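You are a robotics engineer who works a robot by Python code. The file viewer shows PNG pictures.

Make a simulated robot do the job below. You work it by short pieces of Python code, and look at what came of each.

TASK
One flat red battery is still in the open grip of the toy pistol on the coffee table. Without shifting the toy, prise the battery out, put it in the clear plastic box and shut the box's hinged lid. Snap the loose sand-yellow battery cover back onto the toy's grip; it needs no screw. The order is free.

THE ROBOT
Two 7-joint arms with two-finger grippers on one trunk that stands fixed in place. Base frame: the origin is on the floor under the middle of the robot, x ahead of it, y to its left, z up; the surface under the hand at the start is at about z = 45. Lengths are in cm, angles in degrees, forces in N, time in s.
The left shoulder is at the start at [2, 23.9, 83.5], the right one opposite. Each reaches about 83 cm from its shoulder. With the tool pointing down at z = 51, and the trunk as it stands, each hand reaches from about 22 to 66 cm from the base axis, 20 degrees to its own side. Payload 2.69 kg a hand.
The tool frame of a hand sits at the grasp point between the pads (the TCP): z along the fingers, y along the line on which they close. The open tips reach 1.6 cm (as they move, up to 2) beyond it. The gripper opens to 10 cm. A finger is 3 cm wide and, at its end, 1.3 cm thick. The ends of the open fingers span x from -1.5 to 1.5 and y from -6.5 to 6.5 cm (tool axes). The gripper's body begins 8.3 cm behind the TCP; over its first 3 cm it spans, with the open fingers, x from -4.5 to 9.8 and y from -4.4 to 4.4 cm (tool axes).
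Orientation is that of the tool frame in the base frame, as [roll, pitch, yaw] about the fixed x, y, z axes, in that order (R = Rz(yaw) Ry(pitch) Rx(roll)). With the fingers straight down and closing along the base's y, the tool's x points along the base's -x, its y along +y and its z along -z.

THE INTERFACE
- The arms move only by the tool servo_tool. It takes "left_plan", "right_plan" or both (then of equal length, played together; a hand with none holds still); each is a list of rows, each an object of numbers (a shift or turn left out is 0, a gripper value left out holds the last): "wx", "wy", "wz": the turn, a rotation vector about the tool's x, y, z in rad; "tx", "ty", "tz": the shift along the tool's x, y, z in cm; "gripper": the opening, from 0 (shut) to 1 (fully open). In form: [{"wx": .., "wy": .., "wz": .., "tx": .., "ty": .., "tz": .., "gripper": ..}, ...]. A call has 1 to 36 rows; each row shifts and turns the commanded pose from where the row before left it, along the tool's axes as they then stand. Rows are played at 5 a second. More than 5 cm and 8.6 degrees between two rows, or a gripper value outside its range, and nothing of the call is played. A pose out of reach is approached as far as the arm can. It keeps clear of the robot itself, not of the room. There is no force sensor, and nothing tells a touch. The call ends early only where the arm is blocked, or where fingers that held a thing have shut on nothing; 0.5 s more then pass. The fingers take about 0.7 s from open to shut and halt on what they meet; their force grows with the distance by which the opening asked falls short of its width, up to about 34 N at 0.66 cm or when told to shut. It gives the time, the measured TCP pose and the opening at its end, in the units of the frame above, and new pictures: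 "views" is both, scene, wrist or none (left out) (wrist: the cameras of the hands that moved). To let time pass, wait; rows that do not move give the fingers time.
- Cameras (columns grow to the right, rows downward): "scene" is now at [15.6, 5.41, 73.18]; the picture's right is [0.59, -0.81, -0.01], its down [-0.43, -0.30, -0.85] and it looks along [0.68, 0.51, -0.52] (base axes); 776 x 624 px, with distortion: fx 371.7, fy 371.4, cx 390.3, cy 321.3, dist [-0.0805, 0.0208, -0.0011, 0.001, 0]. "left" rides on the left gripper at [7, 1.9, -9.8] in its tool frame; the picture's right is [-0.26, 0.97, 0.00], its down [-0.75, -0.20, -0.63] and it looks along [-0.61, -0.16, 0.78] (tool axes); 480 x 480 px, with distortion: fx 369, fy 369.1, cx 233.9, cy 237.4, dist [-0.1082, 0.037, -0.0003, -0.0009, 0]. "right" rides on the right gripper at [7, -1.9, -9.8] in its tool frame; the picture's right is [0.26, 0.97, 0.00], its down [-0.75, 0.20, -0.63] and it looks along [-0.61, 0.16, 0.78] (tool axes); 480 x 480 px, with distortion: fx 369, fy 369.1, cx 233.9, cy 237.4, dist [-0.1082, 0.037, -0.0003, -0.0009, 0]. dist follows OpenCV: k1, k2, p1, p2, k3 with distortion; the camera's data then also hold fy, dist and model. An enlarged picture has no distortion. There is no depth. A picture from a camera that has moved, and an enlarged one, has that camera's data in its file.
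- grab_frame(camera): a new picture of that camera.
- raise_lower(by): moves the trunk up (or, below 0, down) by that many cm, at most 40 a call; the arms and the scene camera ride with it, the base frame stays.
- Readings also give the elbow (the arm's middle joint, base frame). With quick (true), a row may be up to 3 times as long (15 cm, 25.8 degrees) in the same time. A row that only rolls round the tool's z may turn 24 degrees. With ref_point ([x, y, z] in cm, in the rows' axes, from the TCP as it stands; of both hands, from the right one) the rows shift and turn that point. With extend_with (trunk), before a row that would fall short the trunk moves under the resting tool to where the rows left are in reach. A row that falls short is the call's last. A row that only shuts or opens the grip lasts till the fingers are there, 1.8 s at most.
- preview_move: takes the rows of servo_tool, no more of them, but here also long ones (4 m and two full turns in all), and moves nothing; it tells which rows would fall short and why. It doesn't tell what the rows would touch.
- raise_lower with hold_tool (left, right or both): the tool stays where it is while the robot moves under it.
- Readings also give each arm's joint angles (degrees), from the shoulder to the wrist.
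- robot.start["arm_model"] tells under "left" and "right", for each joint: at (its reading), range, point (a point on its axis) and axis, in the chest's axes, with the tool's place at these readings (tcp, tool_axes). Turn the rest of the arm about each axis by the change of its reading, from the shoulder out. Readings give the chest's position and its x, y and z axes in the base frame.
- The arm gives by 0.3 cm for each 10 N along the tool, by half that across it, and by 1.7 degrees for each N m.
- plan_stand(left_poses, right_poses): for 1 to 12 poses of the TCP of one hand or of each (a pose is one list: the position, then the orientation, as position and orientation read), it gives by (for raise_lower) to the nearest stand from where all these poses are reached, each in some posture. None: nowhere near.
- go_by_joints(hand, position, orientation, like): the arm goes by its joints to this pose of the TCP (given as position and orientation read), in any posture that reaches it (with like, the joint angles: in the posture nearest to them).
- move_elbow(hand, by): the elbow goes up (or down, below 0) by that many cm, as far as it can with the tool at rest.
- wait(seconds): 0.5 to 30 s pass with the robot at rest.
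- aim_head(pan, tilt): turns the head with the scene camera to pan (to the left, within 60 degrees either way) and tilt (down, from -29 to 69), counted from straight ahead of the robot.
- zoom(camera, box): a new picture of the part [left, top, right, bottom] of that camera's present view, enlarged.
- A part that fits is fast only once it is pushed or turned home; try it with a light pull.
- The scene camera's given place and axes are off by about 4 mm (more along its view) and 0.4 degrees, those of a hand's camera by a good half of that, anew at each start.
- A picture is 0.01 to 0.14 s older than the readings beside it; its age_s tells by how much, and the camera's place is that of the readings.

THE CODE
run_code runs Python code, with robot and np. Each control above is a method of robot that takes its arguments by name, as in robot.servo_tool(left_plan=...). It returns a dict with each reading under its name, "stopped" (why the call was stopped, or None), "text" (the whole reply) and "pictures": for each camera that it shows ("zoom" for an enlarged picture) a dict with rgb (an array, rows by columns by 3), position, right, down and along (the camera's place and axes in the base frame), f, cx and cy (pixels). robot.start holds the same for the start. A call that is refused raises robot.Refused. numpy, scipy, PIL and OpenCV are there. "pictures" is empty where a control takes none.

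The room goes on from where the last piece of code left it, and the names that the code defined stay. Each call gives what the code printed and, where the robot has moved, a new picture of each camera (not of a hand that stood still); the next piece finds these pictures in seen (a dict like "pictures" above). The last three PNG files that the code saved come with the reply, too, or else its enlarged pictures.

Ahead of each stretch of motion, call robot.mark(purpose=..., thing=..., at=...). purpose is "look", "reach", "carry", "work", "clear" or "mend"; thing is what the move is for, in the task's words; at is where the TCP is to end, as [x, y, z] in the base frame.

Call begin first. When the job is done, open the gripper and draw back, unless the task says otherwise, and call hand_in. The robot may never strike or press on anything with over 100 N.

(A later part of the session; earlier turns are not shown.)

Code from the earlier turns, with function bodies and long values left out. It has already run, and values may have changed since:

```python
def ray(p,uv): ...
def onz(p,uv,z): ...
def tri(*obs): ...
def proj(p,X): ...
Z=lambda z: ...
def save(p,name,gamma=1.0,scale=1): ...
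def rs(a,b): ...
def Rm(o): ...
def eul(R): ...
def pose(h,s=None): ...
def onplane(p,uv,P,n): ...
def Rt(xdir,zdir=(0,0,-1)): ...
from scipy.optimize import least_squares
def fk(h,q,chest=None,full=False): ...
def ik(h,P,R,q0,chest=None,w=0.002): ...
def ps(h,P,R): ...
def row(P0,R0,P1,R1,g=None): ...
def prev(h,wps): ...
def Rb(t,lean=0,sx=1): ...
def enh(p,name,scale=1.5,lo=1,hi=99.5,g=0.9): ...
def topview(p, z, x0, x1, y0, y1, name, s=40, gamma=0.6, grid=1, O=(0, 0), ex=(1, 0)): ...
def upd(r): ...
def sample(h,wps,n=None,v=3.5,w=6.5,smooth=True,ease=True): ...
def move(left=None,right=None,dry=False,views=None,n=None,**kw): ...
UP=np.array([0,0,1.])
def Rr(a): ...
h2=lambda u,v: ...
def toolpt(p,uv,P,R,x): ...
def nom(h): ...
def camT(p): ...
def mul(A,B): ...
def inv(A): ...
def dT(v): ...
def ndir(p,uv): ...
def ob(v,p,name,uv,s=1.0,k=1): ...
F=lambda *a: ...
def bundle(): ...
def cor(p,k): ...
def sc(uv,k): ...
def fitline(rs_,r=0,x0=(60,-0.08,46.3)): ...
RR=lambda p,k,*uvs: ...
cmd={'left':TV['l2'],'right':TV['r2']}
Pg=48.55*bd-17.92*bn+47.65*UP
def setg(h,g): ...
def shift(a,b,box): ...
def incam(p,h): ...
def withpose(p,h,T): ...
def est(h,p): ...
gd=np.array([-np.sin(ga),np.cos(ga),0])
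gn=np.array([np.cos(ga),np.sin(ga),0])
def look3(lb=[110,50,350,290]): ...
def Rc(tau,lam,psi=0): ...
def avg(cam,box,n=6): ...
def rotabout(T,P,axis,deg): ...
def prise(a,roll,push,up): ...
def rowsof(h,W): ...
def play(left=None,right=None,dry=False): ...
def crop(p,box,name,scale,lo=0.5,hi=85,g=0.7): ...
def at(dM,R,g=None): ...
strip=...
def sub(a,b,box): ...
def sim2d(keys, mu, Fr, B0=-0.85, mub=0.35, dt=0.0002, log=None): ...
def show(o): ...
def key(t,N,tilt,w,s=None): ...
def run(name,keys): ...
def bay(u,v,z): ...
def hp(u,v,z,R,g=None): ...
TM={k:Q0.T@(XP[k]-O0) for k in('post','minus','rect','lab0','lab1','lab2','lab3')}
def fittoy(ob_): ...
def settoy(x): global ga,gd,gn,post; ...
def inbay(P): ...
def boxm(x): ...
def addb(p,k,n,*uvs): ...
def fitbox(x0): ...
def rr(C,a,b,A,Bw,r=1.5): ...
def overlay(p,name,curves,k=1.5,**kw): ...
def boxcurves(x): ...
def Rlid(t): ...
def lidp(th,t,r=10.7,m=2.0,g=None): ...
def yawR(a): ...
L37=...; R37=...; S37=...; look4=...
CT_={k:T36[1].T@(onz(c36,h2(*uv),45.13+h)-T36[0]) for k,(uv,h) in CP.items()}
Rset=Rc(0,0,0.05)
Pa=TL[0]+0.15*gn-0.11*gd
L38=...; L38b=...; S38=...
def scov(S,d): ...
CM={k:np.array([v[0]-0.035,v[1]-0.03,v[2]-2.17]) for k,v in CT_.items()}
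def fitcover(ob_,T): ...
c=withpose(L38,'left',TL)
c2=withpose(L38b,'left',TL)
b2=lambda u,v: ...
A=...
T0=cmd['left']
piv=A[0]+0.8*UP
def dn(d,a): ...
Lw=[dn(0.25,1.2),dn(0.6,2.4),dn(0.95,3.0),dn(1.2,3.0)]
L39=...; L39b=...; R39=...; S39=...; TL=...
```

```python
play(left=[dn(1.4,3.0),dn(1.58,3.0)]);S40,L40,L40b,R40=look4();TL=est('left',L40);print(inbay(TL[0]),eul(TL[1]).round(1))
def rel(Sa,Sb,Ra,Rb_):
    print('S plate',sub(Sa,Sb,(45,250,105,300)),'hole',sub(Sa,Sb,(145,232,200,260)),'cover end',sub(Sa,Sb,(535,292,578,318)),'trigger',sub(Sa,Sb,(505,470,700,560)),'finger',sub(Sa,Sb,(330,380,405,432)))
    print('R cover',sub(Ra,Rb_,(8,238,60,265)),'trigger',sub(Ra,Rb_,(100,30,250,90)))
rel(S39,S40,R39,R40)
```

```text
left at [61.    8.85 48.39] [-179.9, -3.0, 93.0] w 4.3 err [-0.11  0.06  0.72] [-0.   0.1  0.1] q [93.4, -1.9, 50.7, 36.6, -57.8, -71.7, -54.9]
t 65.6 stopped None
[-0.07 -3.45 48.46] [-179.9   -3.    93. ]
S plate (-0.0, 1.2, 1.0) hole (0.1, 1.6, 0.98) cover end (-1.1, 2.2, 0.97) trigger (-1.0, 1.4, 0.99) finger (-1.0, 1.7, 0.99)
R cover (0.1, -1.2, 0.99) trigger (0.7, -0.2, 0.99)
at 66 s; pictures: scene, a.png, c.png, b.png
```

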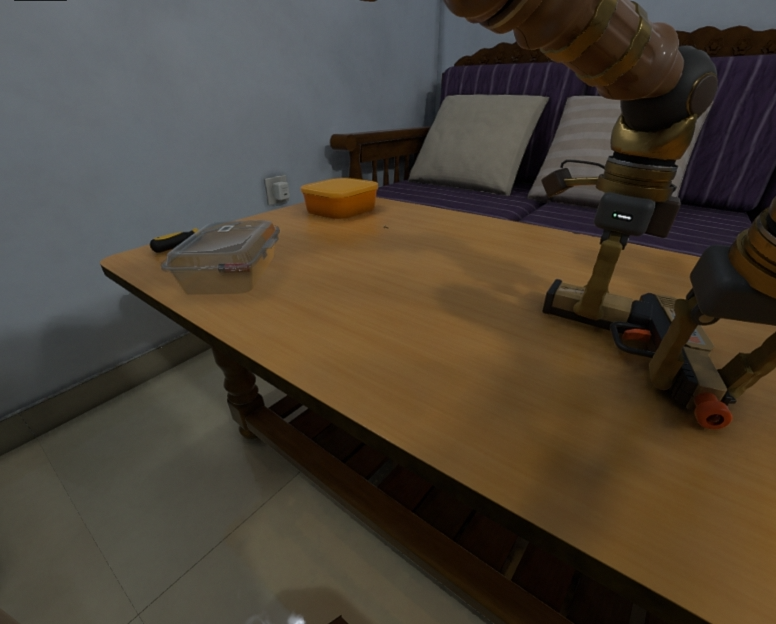

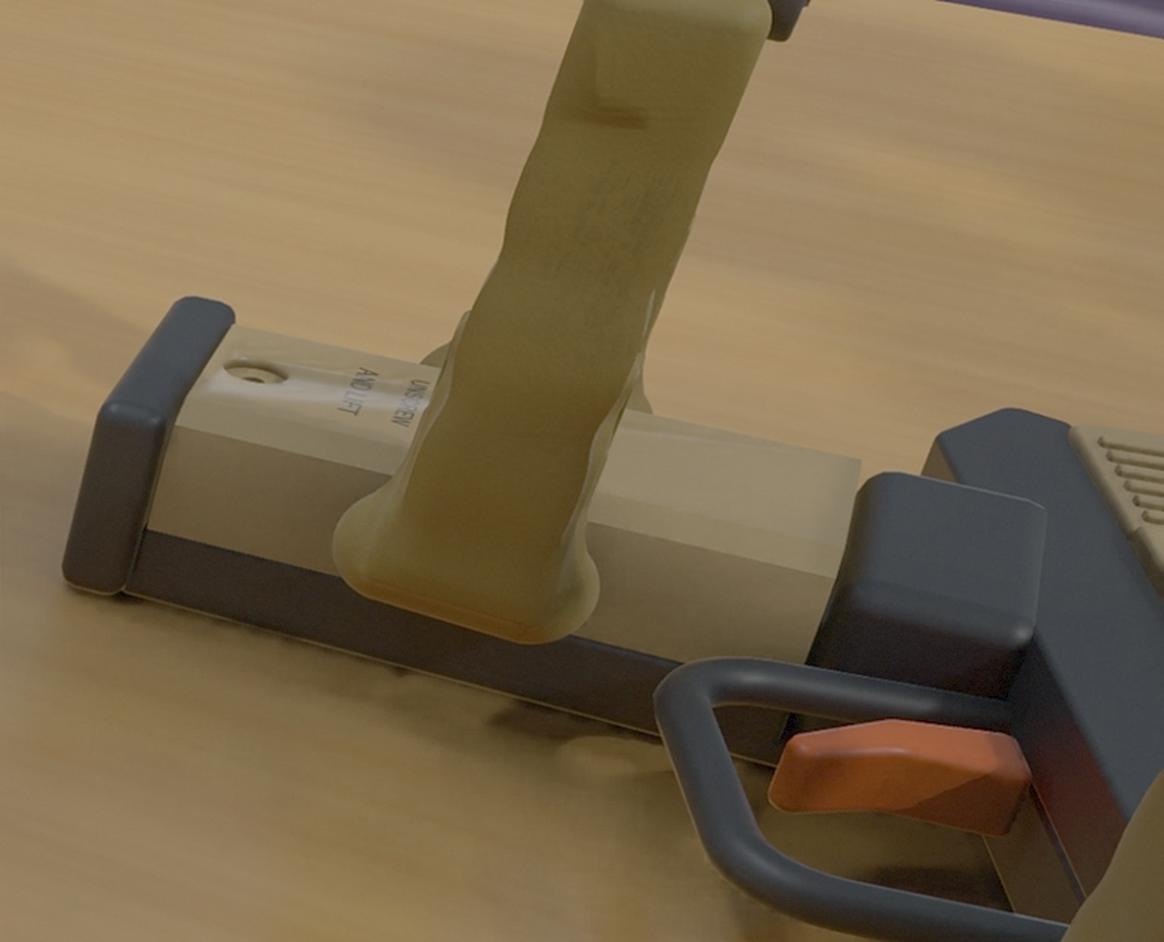

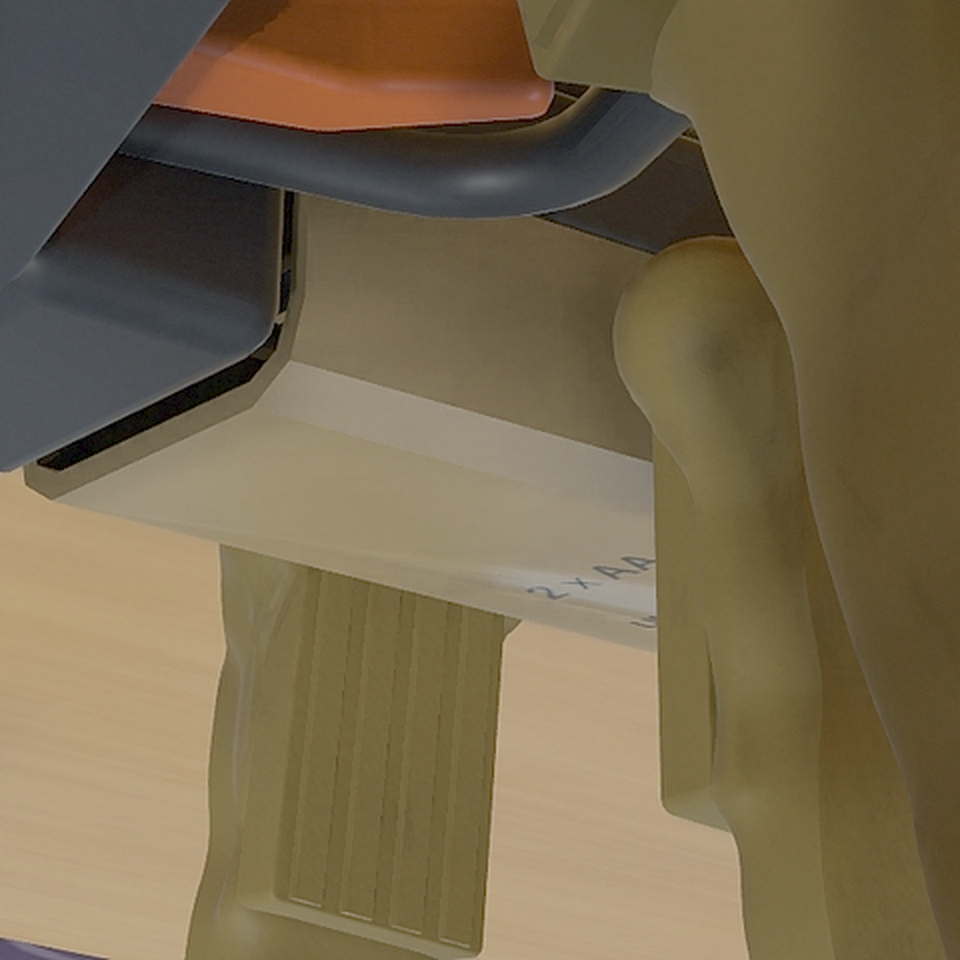

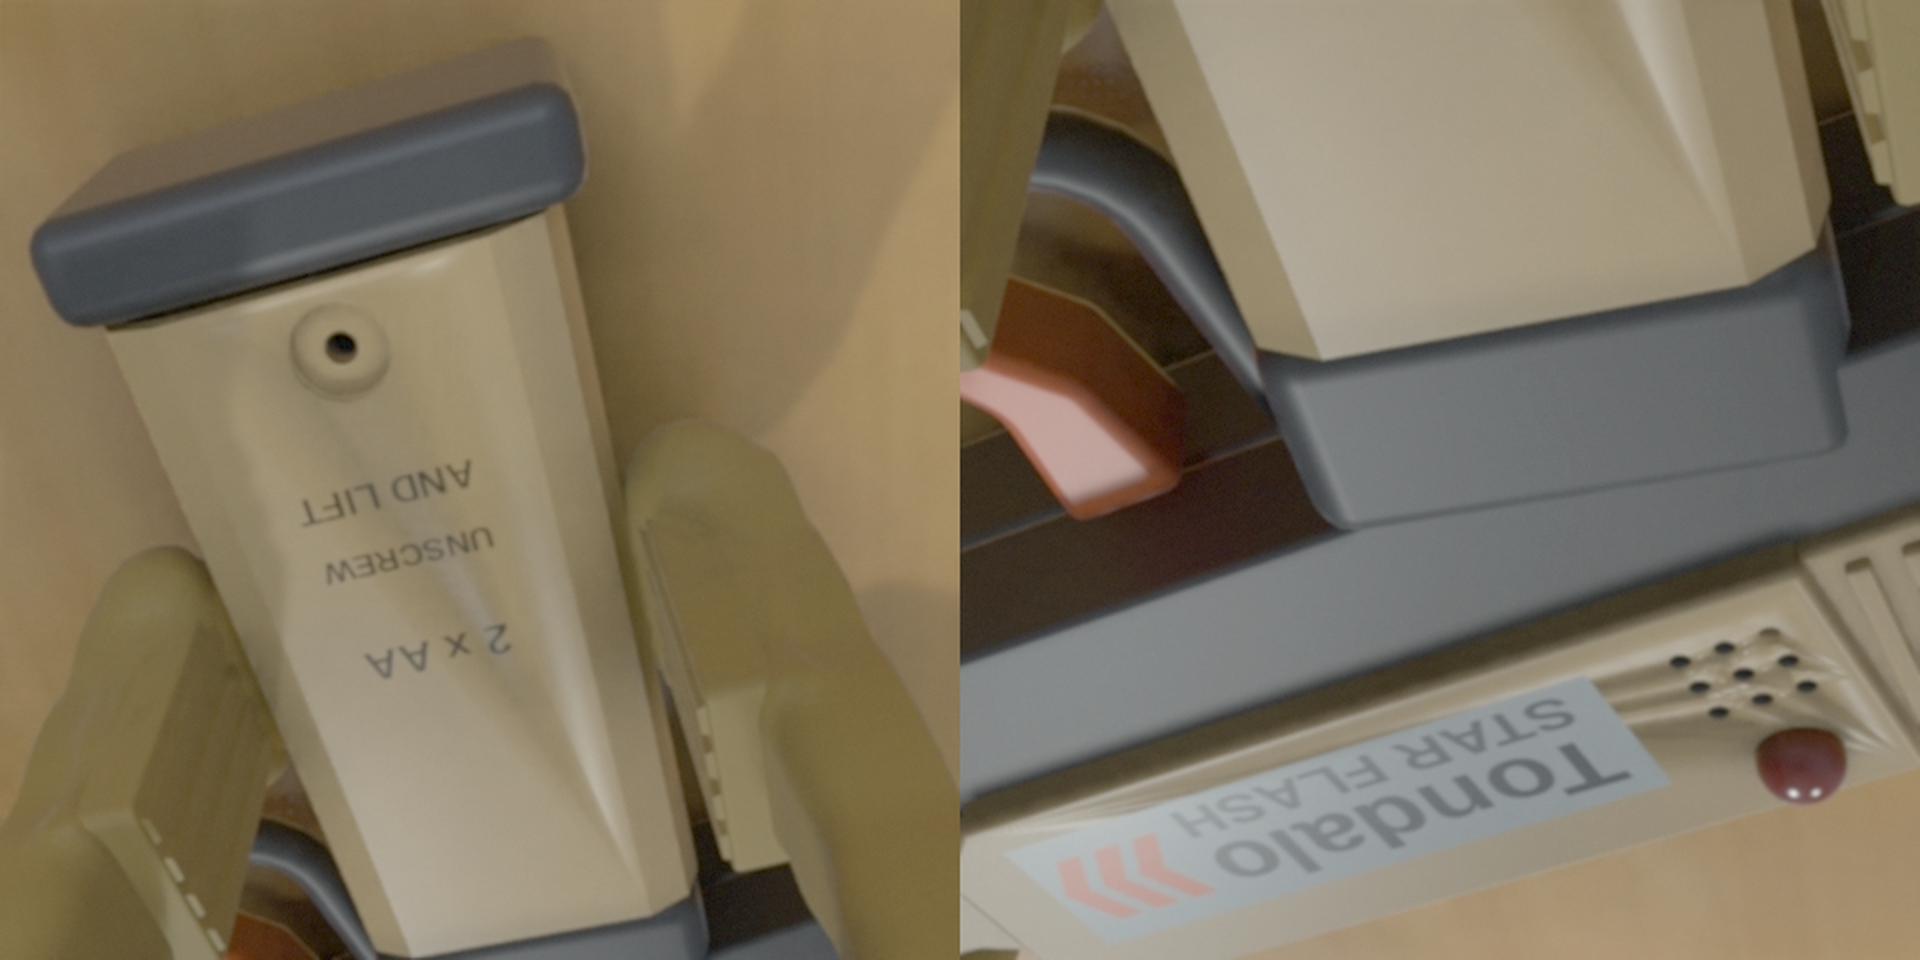

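```python
robot.mark(purpose='work',thing="sand-yellow battery cover (check it with a light pull)",at=[float(v) for v in dn(0.58,3)[0].round(1)])
play(left=[dn(1.15,3.0),dn(0.8,3.0),dn(0.58,3.0)]);S41,L41,L41b,R41=look4();TL=est('left',L41);print(inbay(TL[0]),eul(TL[1]).round(1))
rel(S39,S41,R39,R41);print('vs unloaded',sub(S38,S41,(45,250,105,300)))
print('L plate',sub(L39,L41,(10,90,60,165)),'hole',sub(L39,L41,(140,150,200,205)),'label',sub(L39b,L41b,(340,305,450,410)))
```

```text
left at [61.02  8.9  48.75] [-179.5, -2.9, 93.1] w 4.3 err [-0.09  0.11  0.08] [-0.1  0.5  0.3] q [93.9, -1.7, 50.7, 37.0, -57.3, -72.0, -54.9]
t 66.5 stopped None
[-0.02 -3.47 48.75] [-179.5   -2.8   93.1]
S plate (-1.8, -1.6, 1.0) hole (2.6, -11.6, 0.97) cover end (5.0, -12.0, 0.97) trigger (-1.1, -2.2, 0.99) finger (5.1, -12.2, 0.86)
R cover (-3.7, 13.1, 0.98) trigger (-0.1, -0.8, 0.99)
vs unloaded (-2.0, -0.1, 1.0)
L plate (2.4, -6.2, 0.99) hole (-0.1, 0.5, 0.99) label (-1.4, -16.8, 0.99)
at 67 s; pictures: scene, a.png, c.png, b.png
```

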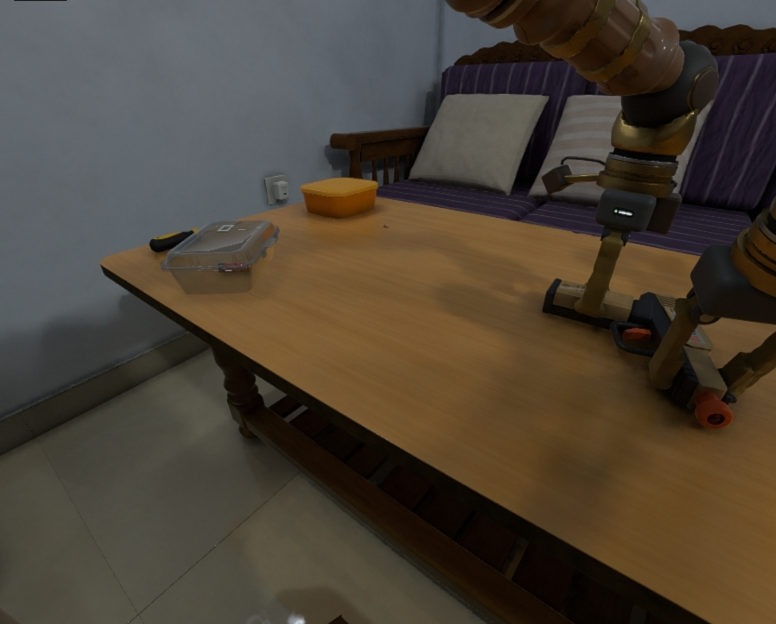

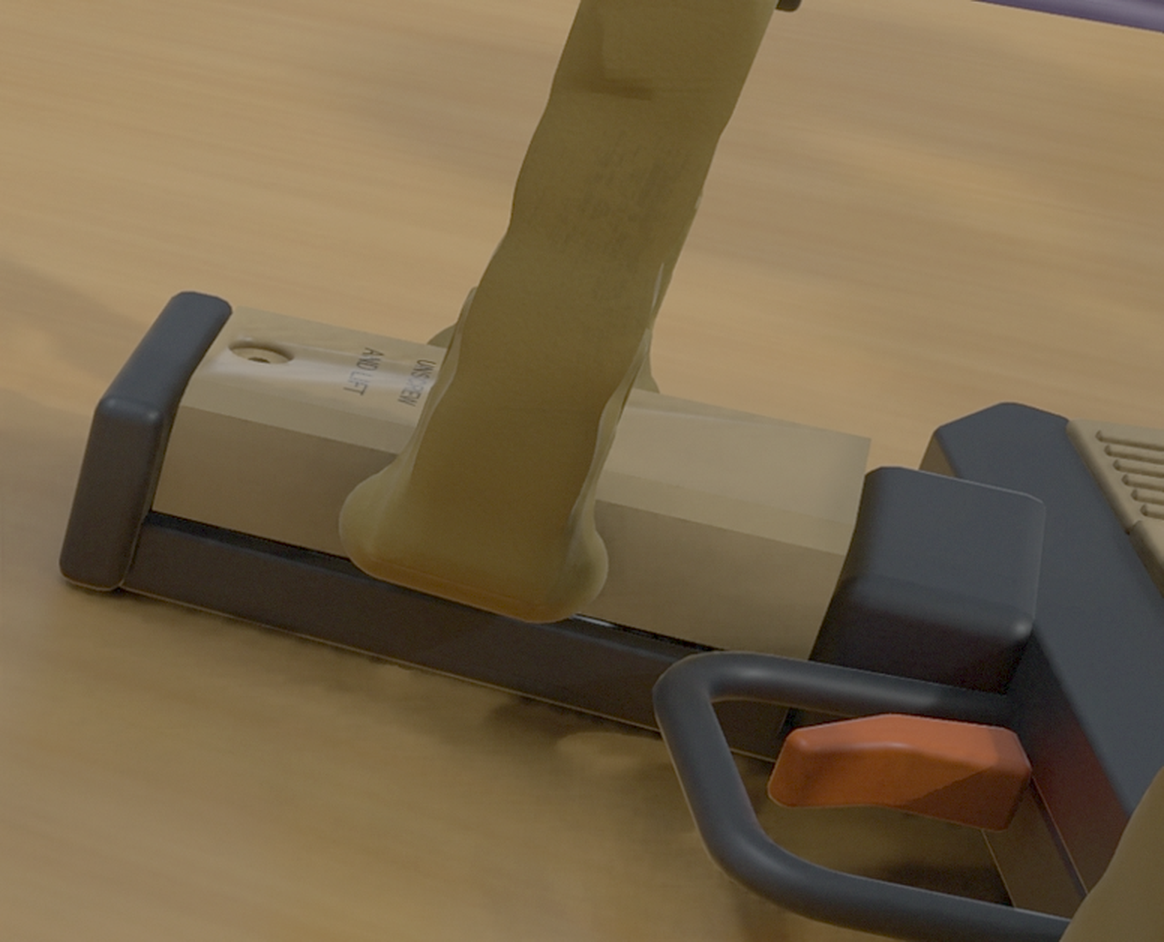

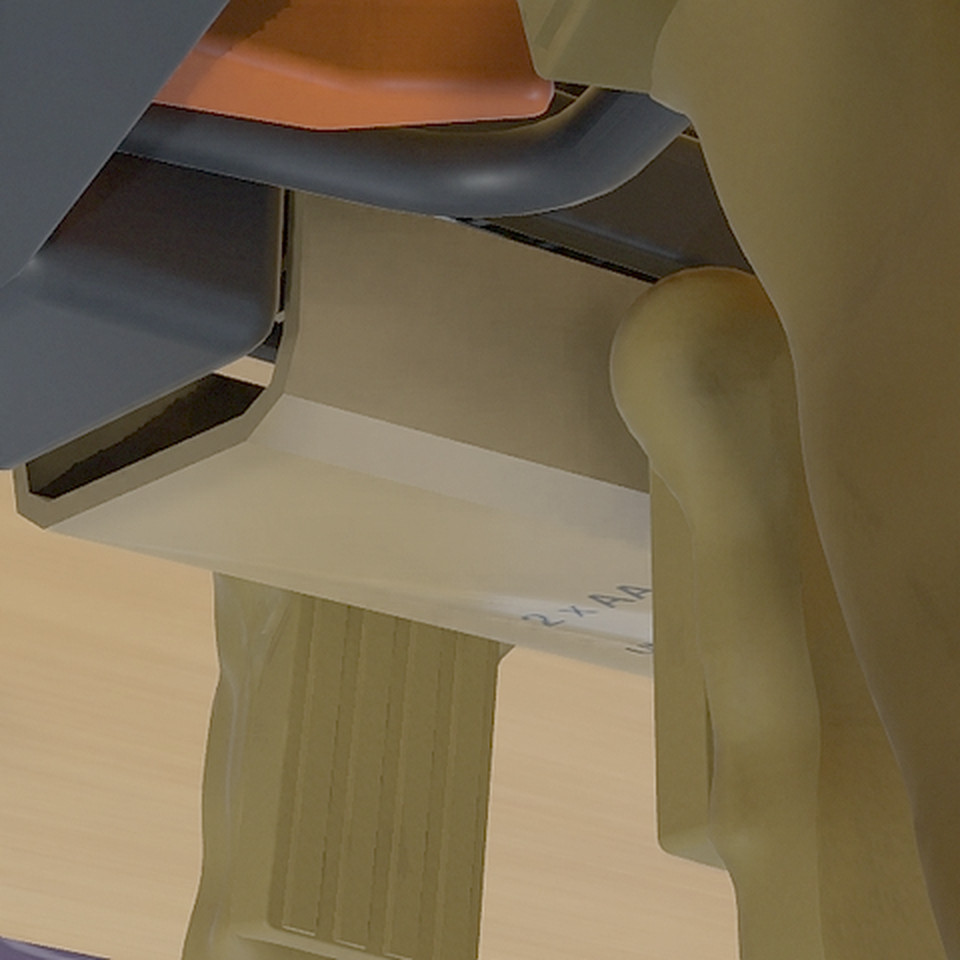

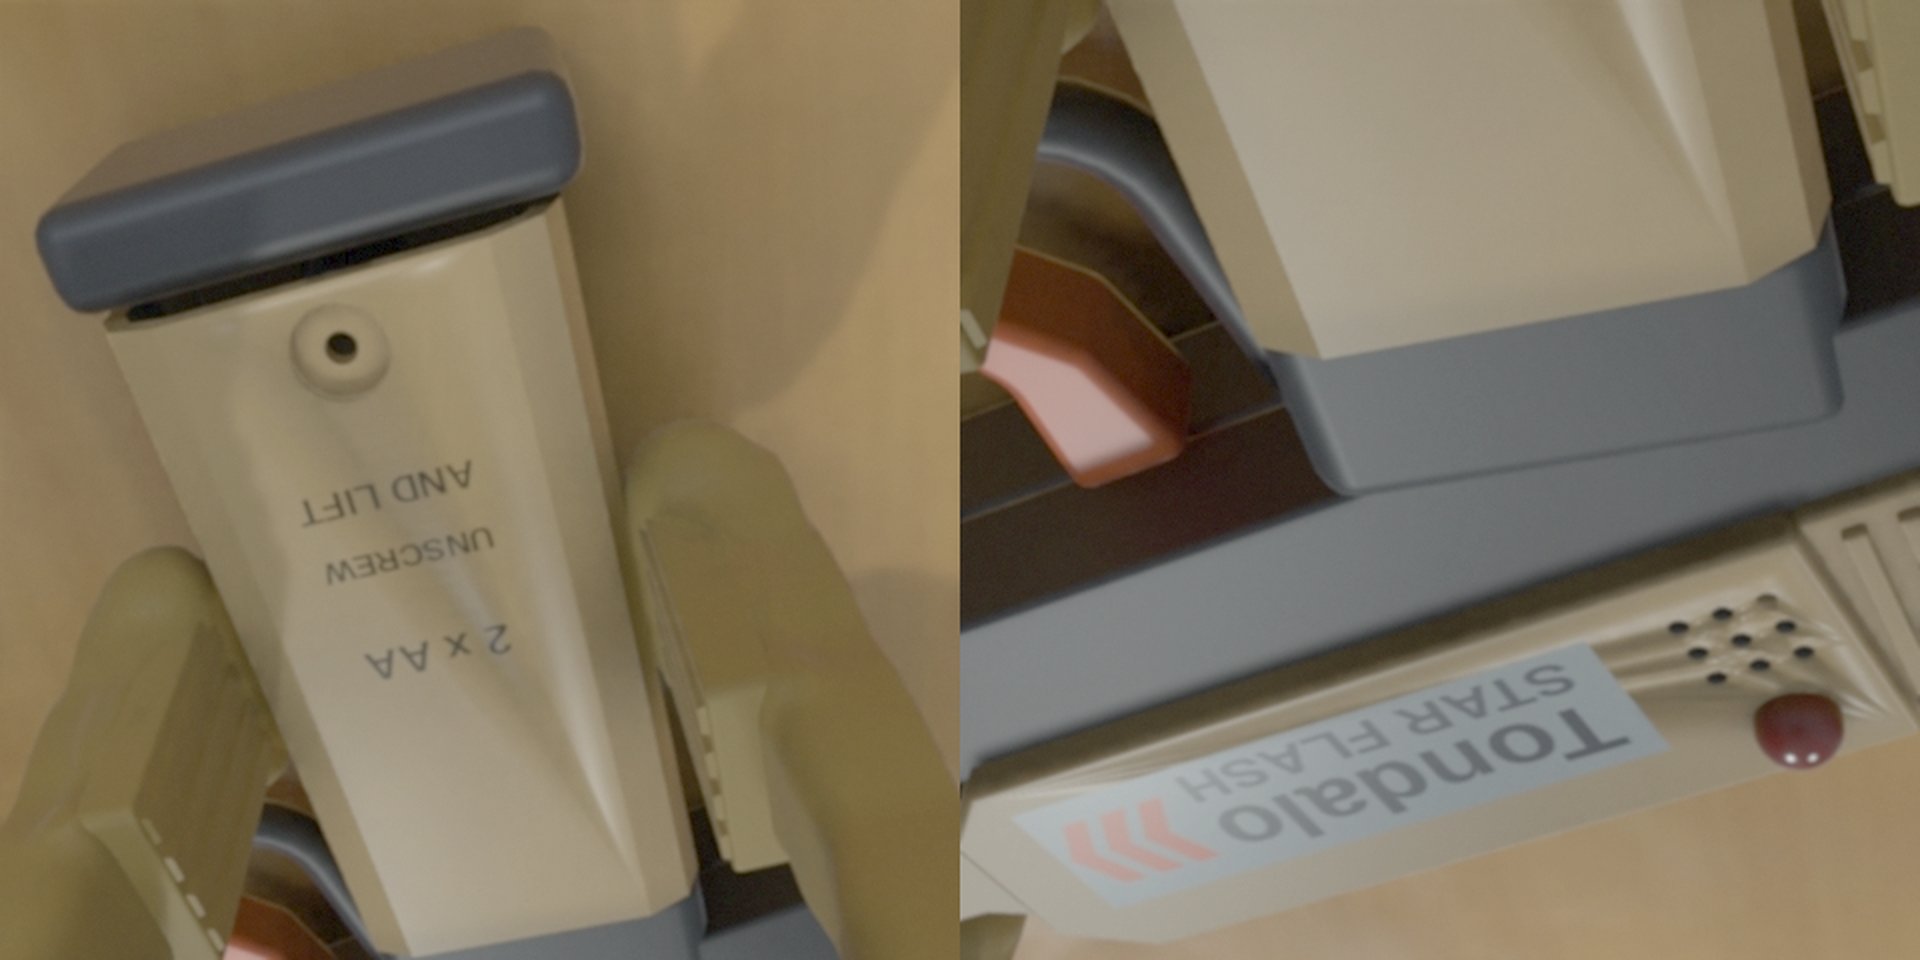

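```python
strip([R37,R40,R41],(230,85,350,165),'a.png',5,hi=90,g=0.8)
strip([S37,S40,S41],(75,320,215,420),'b.png',4.5,hi=75,g=0.8)
strip([S37,S40,S41],(370,390,560,520),'c.png',3.3,hi=75,g=0.8)
```

```text
at 67 s; pictures: a.png, b.png, c.png
```

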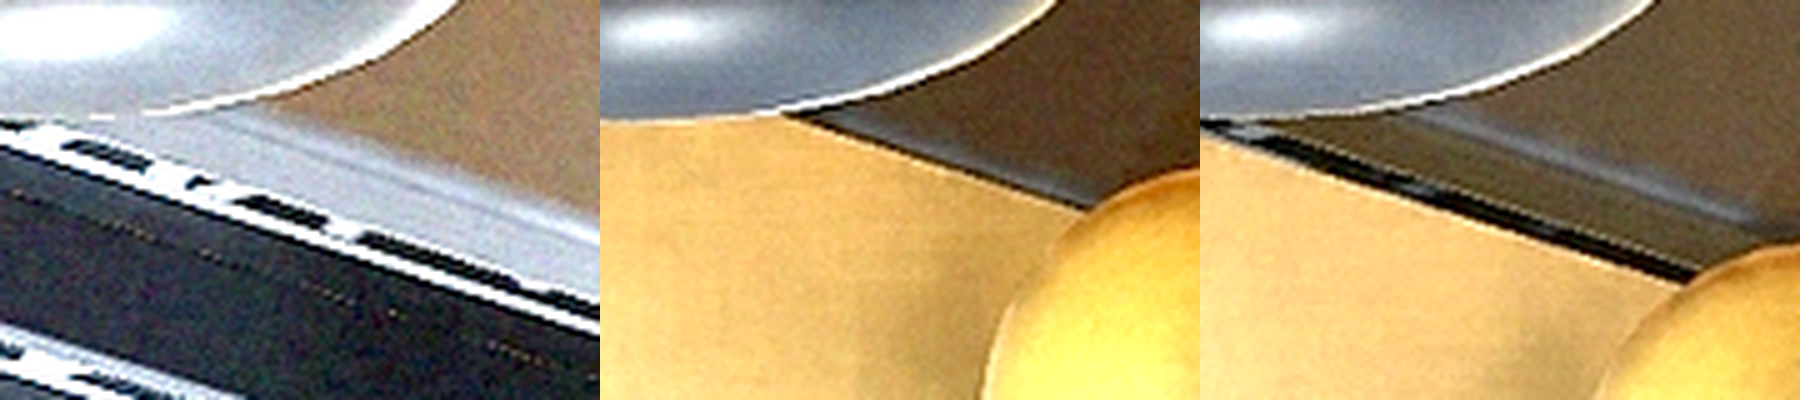

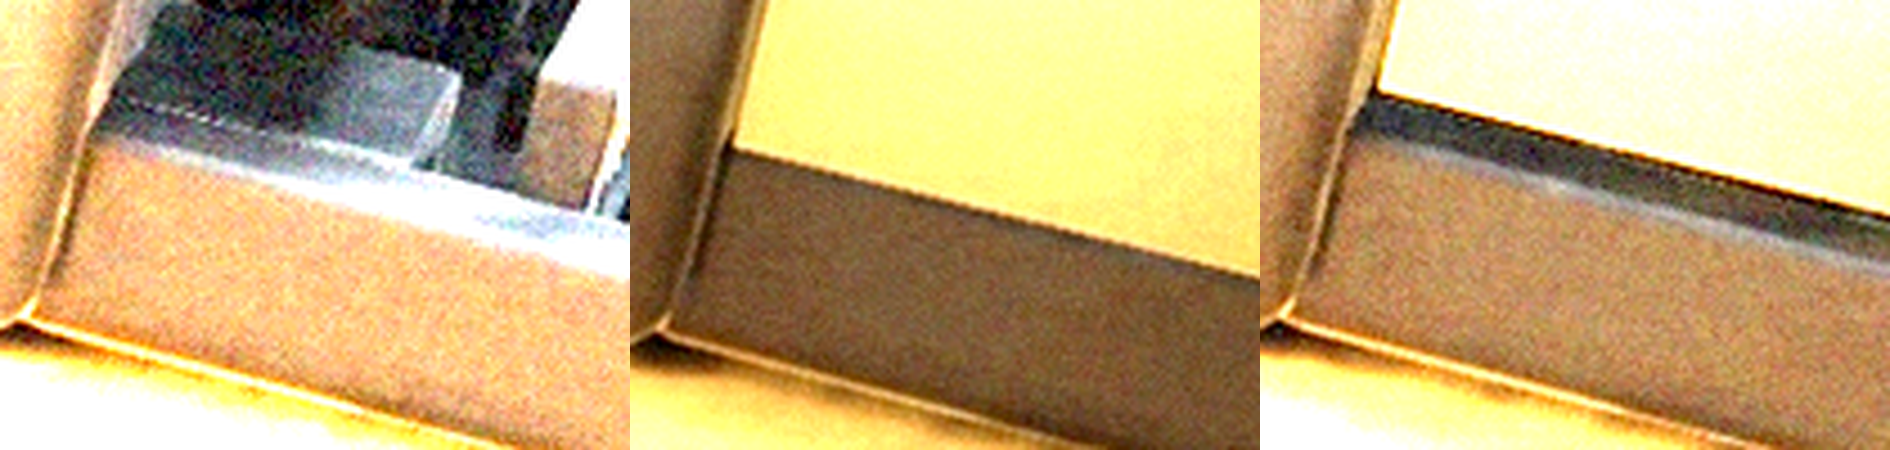

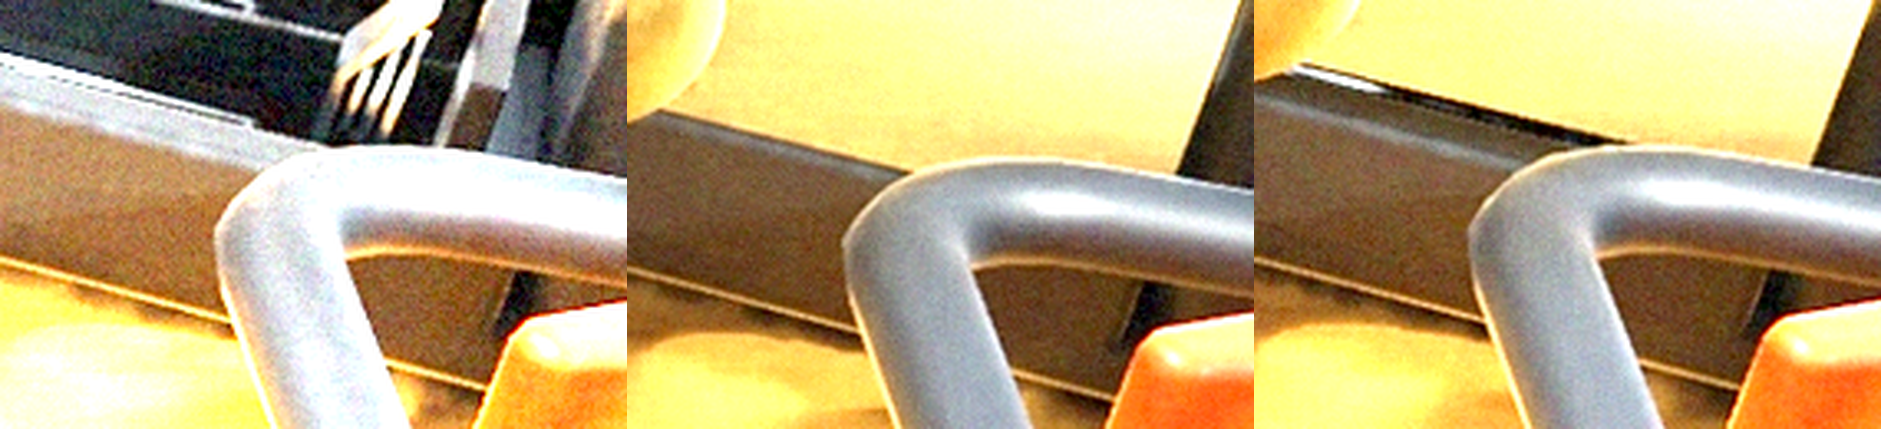

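```python
robot.mark(purpose='work',thing="sand-yellow battery cover (lift it clear and press it home again)",at=[float(v) for v in dn(0.85,3.6)[0].round(1)])
Lw=[dn(0.1,3.2),dn(-0.5,3.4),dn(-0.7,3.5),dn(-0.4,3.5),dn(0.2,3.5),dn(0.7,3.5),dn(1.15,3.6),dn(1.55,3.6),dn(1.85,3.6)]
if 'every' in play(left=Lw,dry=True):
    play(left=Lw);S42,L42,L42b,R42=look4();TL=est('left',L42);print(inbay(TL[0]),eul(TL[1]).round(1))
    rel(S40,S42,R40,R42)
    print('L plate',sub(L40,L42,(10,90,60,165)),'hole',sub(L40,L42,(140,150,200,205)),'label',sub(L40b,L42b,(340,305,450,410)))
```

```text
every row is in reach
left at [60.99  8.83 48.53] [-179.8, -3.5, 93.1] w 4.3 err [-0.12  0.06  1.13] [-0.1  0.2  0.2] q [93.3, -2.6, 49.8, 35.4, -56.9, -72.2, -55.4]
t 68.6 stopped None
[-0.07 -3.5  48.53] [-179.8   -3.4   93.1]
S plate (-0.8, 2.3, 1.0) hole (0.8, 0.7, 0.97) cover end (-0.5, 2.8, 0.95) trigger (-0.8, 1.7, 0.99) finger (-0.6, 1.6, 0.98)
R cover (-0.9, -1.1, 0.99) trigger (0.8, 0.6, 0.98)
L plate (-0.2, -0.8, 1.0) hole (-0.1, 0.0, 1.0) label (0.7, 3.0, 0.99)
at 69 s; pictures: scene, a.png, c.png, b.png
```

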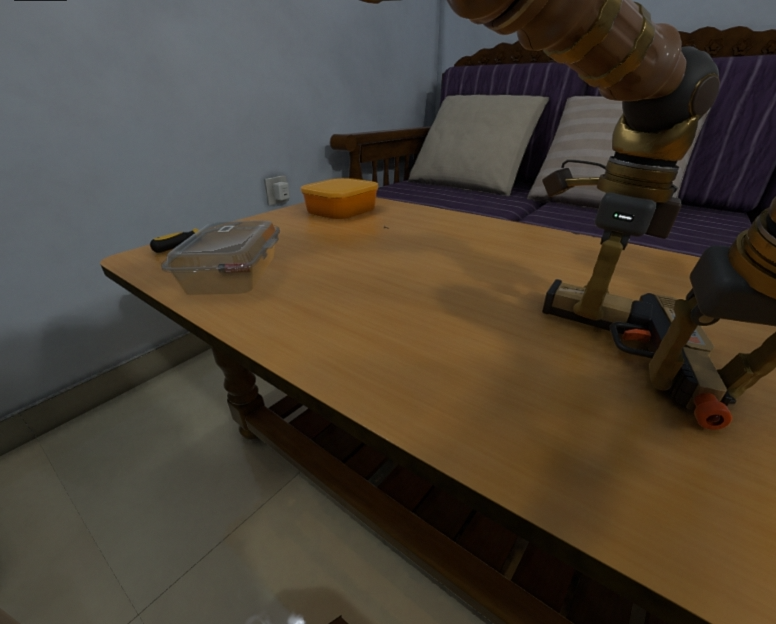

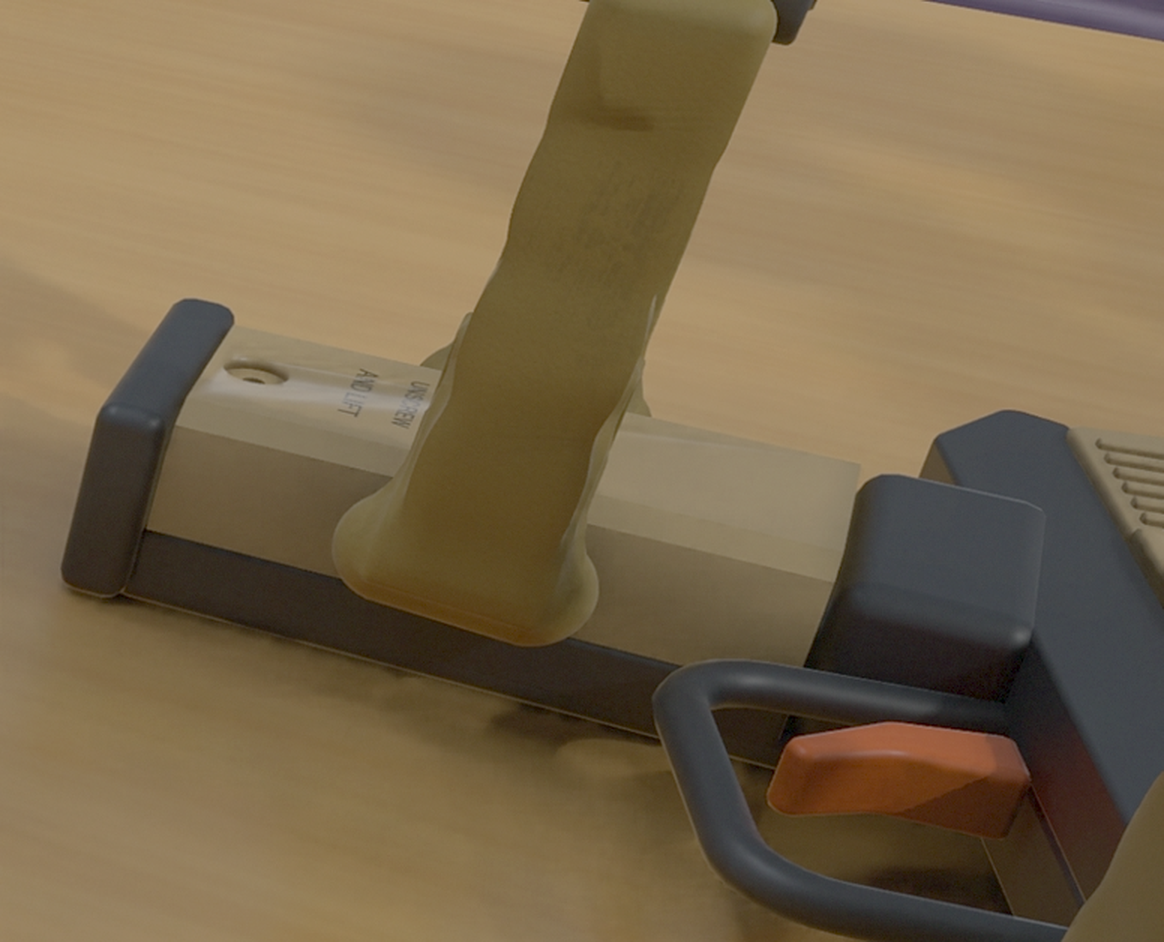

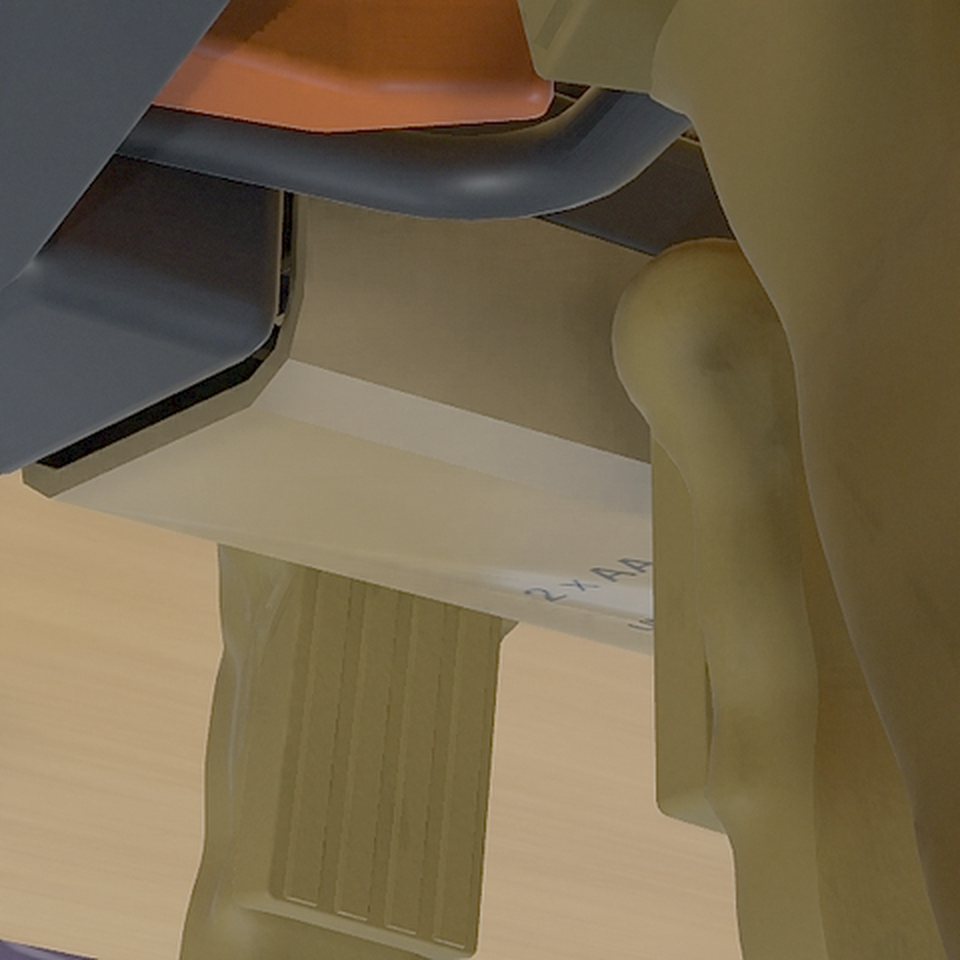

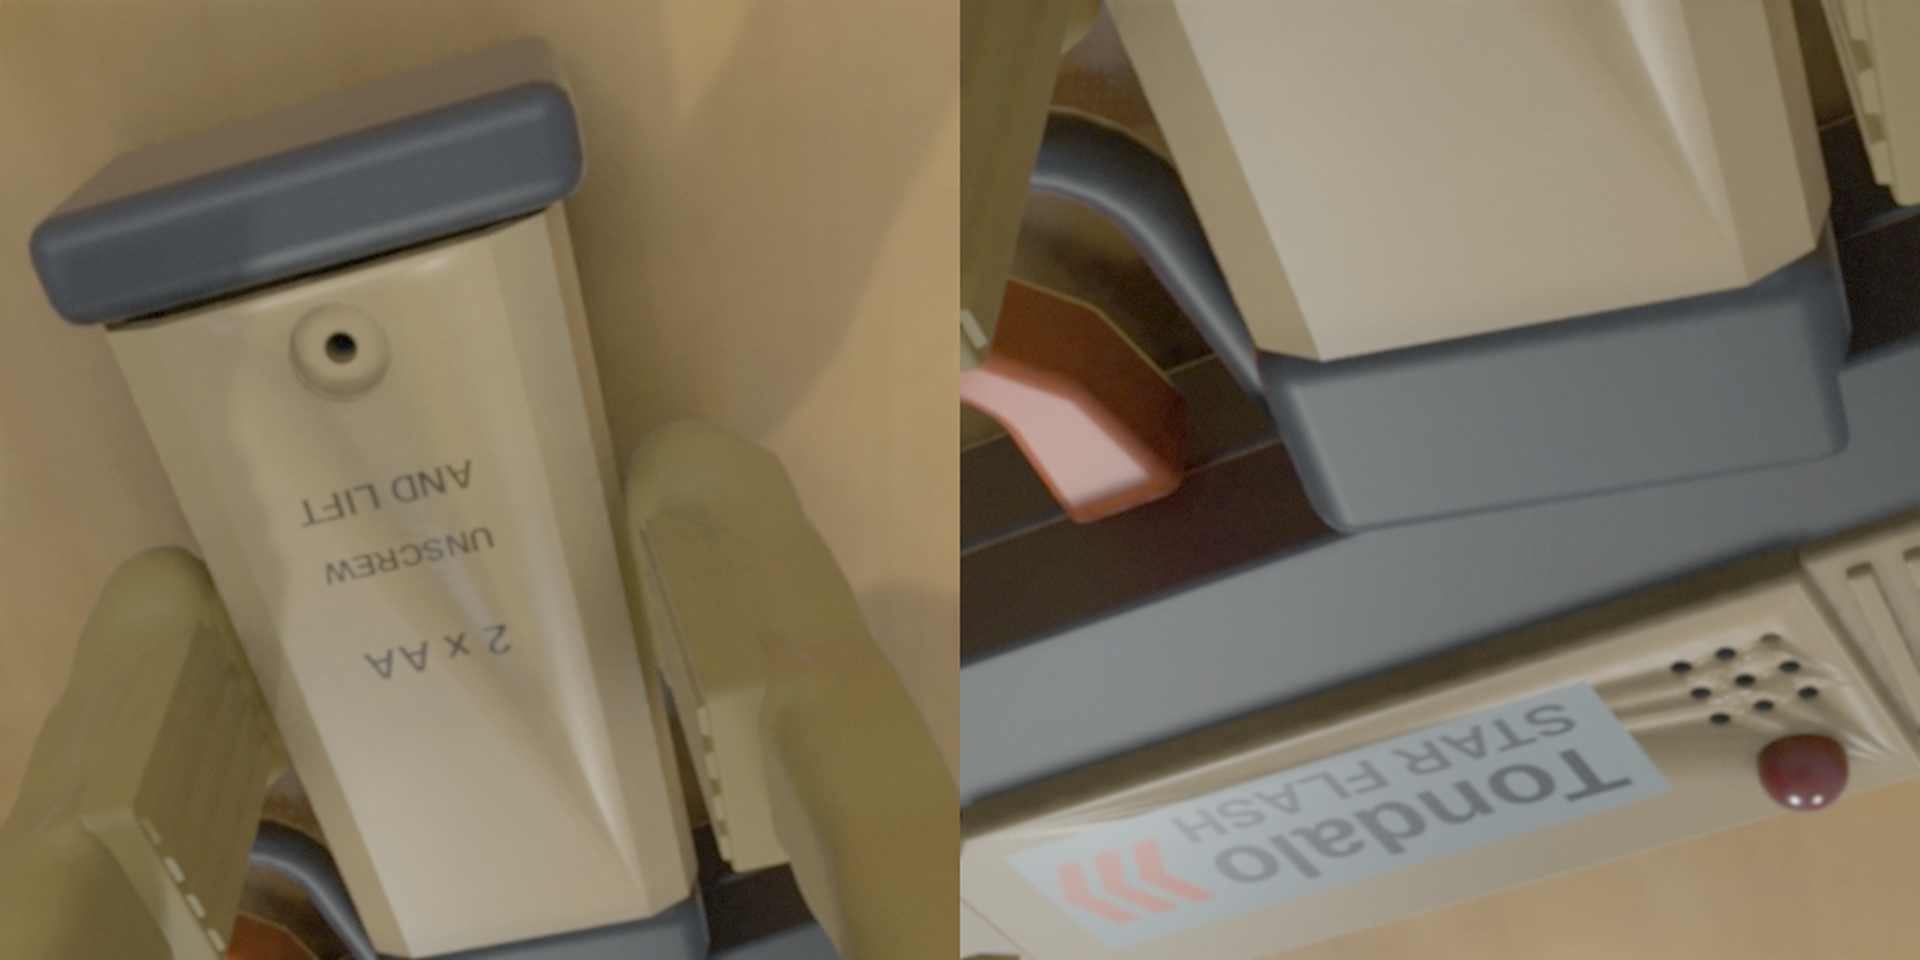

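```python
robot.mark(purpose='clear',thing='toy pistol (let go of the barrel)',at=[float(v) for v in Pg.round(1)])
setg('right',0.56)
S43,L43,L43b,R43=look4();rel(S42,S43,R42,R43)
robot.mark(purpose='work',thing="sand-yellow battery cover (check it with a light pull)",at=[float(v) for v in dn(0.58,3)[0].round(1)])
Tn=dn(0.8,3.3);tipP=np.array([56.3,-3.2,45.13]);tipA=np.array([np.cos(np.radians(16.6)),np.sin(np.radians(16.6)),0])
Lw=[dn(1.35,3.5),dn(0.95,3.3),rotabout(Tn,tipP,tipA,0.4),rotabout(Tn,tipP,tipA,1.15)]
if 'every' in play(left=Lw,dry=True):
    play(left=Lw);S44,L44,L44b,R44=look4();TL=est('left',L44);print(inbay(TL[0]),eul(TL[1]).round(1))
    rel(S43,S44,R43,R44);print('vs unloaded',sub(S41,S44,(45,250,105,300)))
    print('L plate',sub(L43,L44,(10,90,60,165)),'hole',sub(L43,L44,(140,150,200,205)),'label',sub(L43b,L44b,(340,305,450,410)))
```

```text
right [51.63, -2.22, 47.51] [-179.9, 17.3, -161.7] w 5.62 None t 69.9
S plate (0.2, 0.1, 1.0) hole (0.7, -0.2, 0.98) cover end (0.8, -0.3, 0.95) trigger (0.2, -0.6, 0.99) finger (0.2, -0.3, 0.98)
R cover (2.2, -0.3, 0.98) trigger (1.0, 0.3, 0.98)
every row is in reach
left at [61.08  8.7  48.62] [-179.1, -4.2, 93.0] w 4.3 err [-0.05 -0.02 -0.03] [-0.2  0.6  0.2] q [93.2, -3.5, 49.5, 34.1, -56.6, -73.7, -55.7]
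t 71.0 stopped None
[-0.08 -3.51 48.61] [-179.1   -4.2   93. ]
S plate (6.0, -13.9, 0.99) hole (6.8, -12.3, 0.97) cover end (7.6, -8.2, 0.87) trigger (8.5, -10.1, 0.97) finger (8.0, -10.1, 0.91)
R cover (0.4, 10.9, 0.98) trigger (6.2, 15.2, 0.96)
vs unloaded (7.2, -8.8, 0.99)
L plate (0.3, 0.2, 1.0) hole (0.1, -0.1, 1.0) label (1.2, -1.0, 1.0)
at 71 s; pictures: scene, right, a.png, c.png, b.png
```

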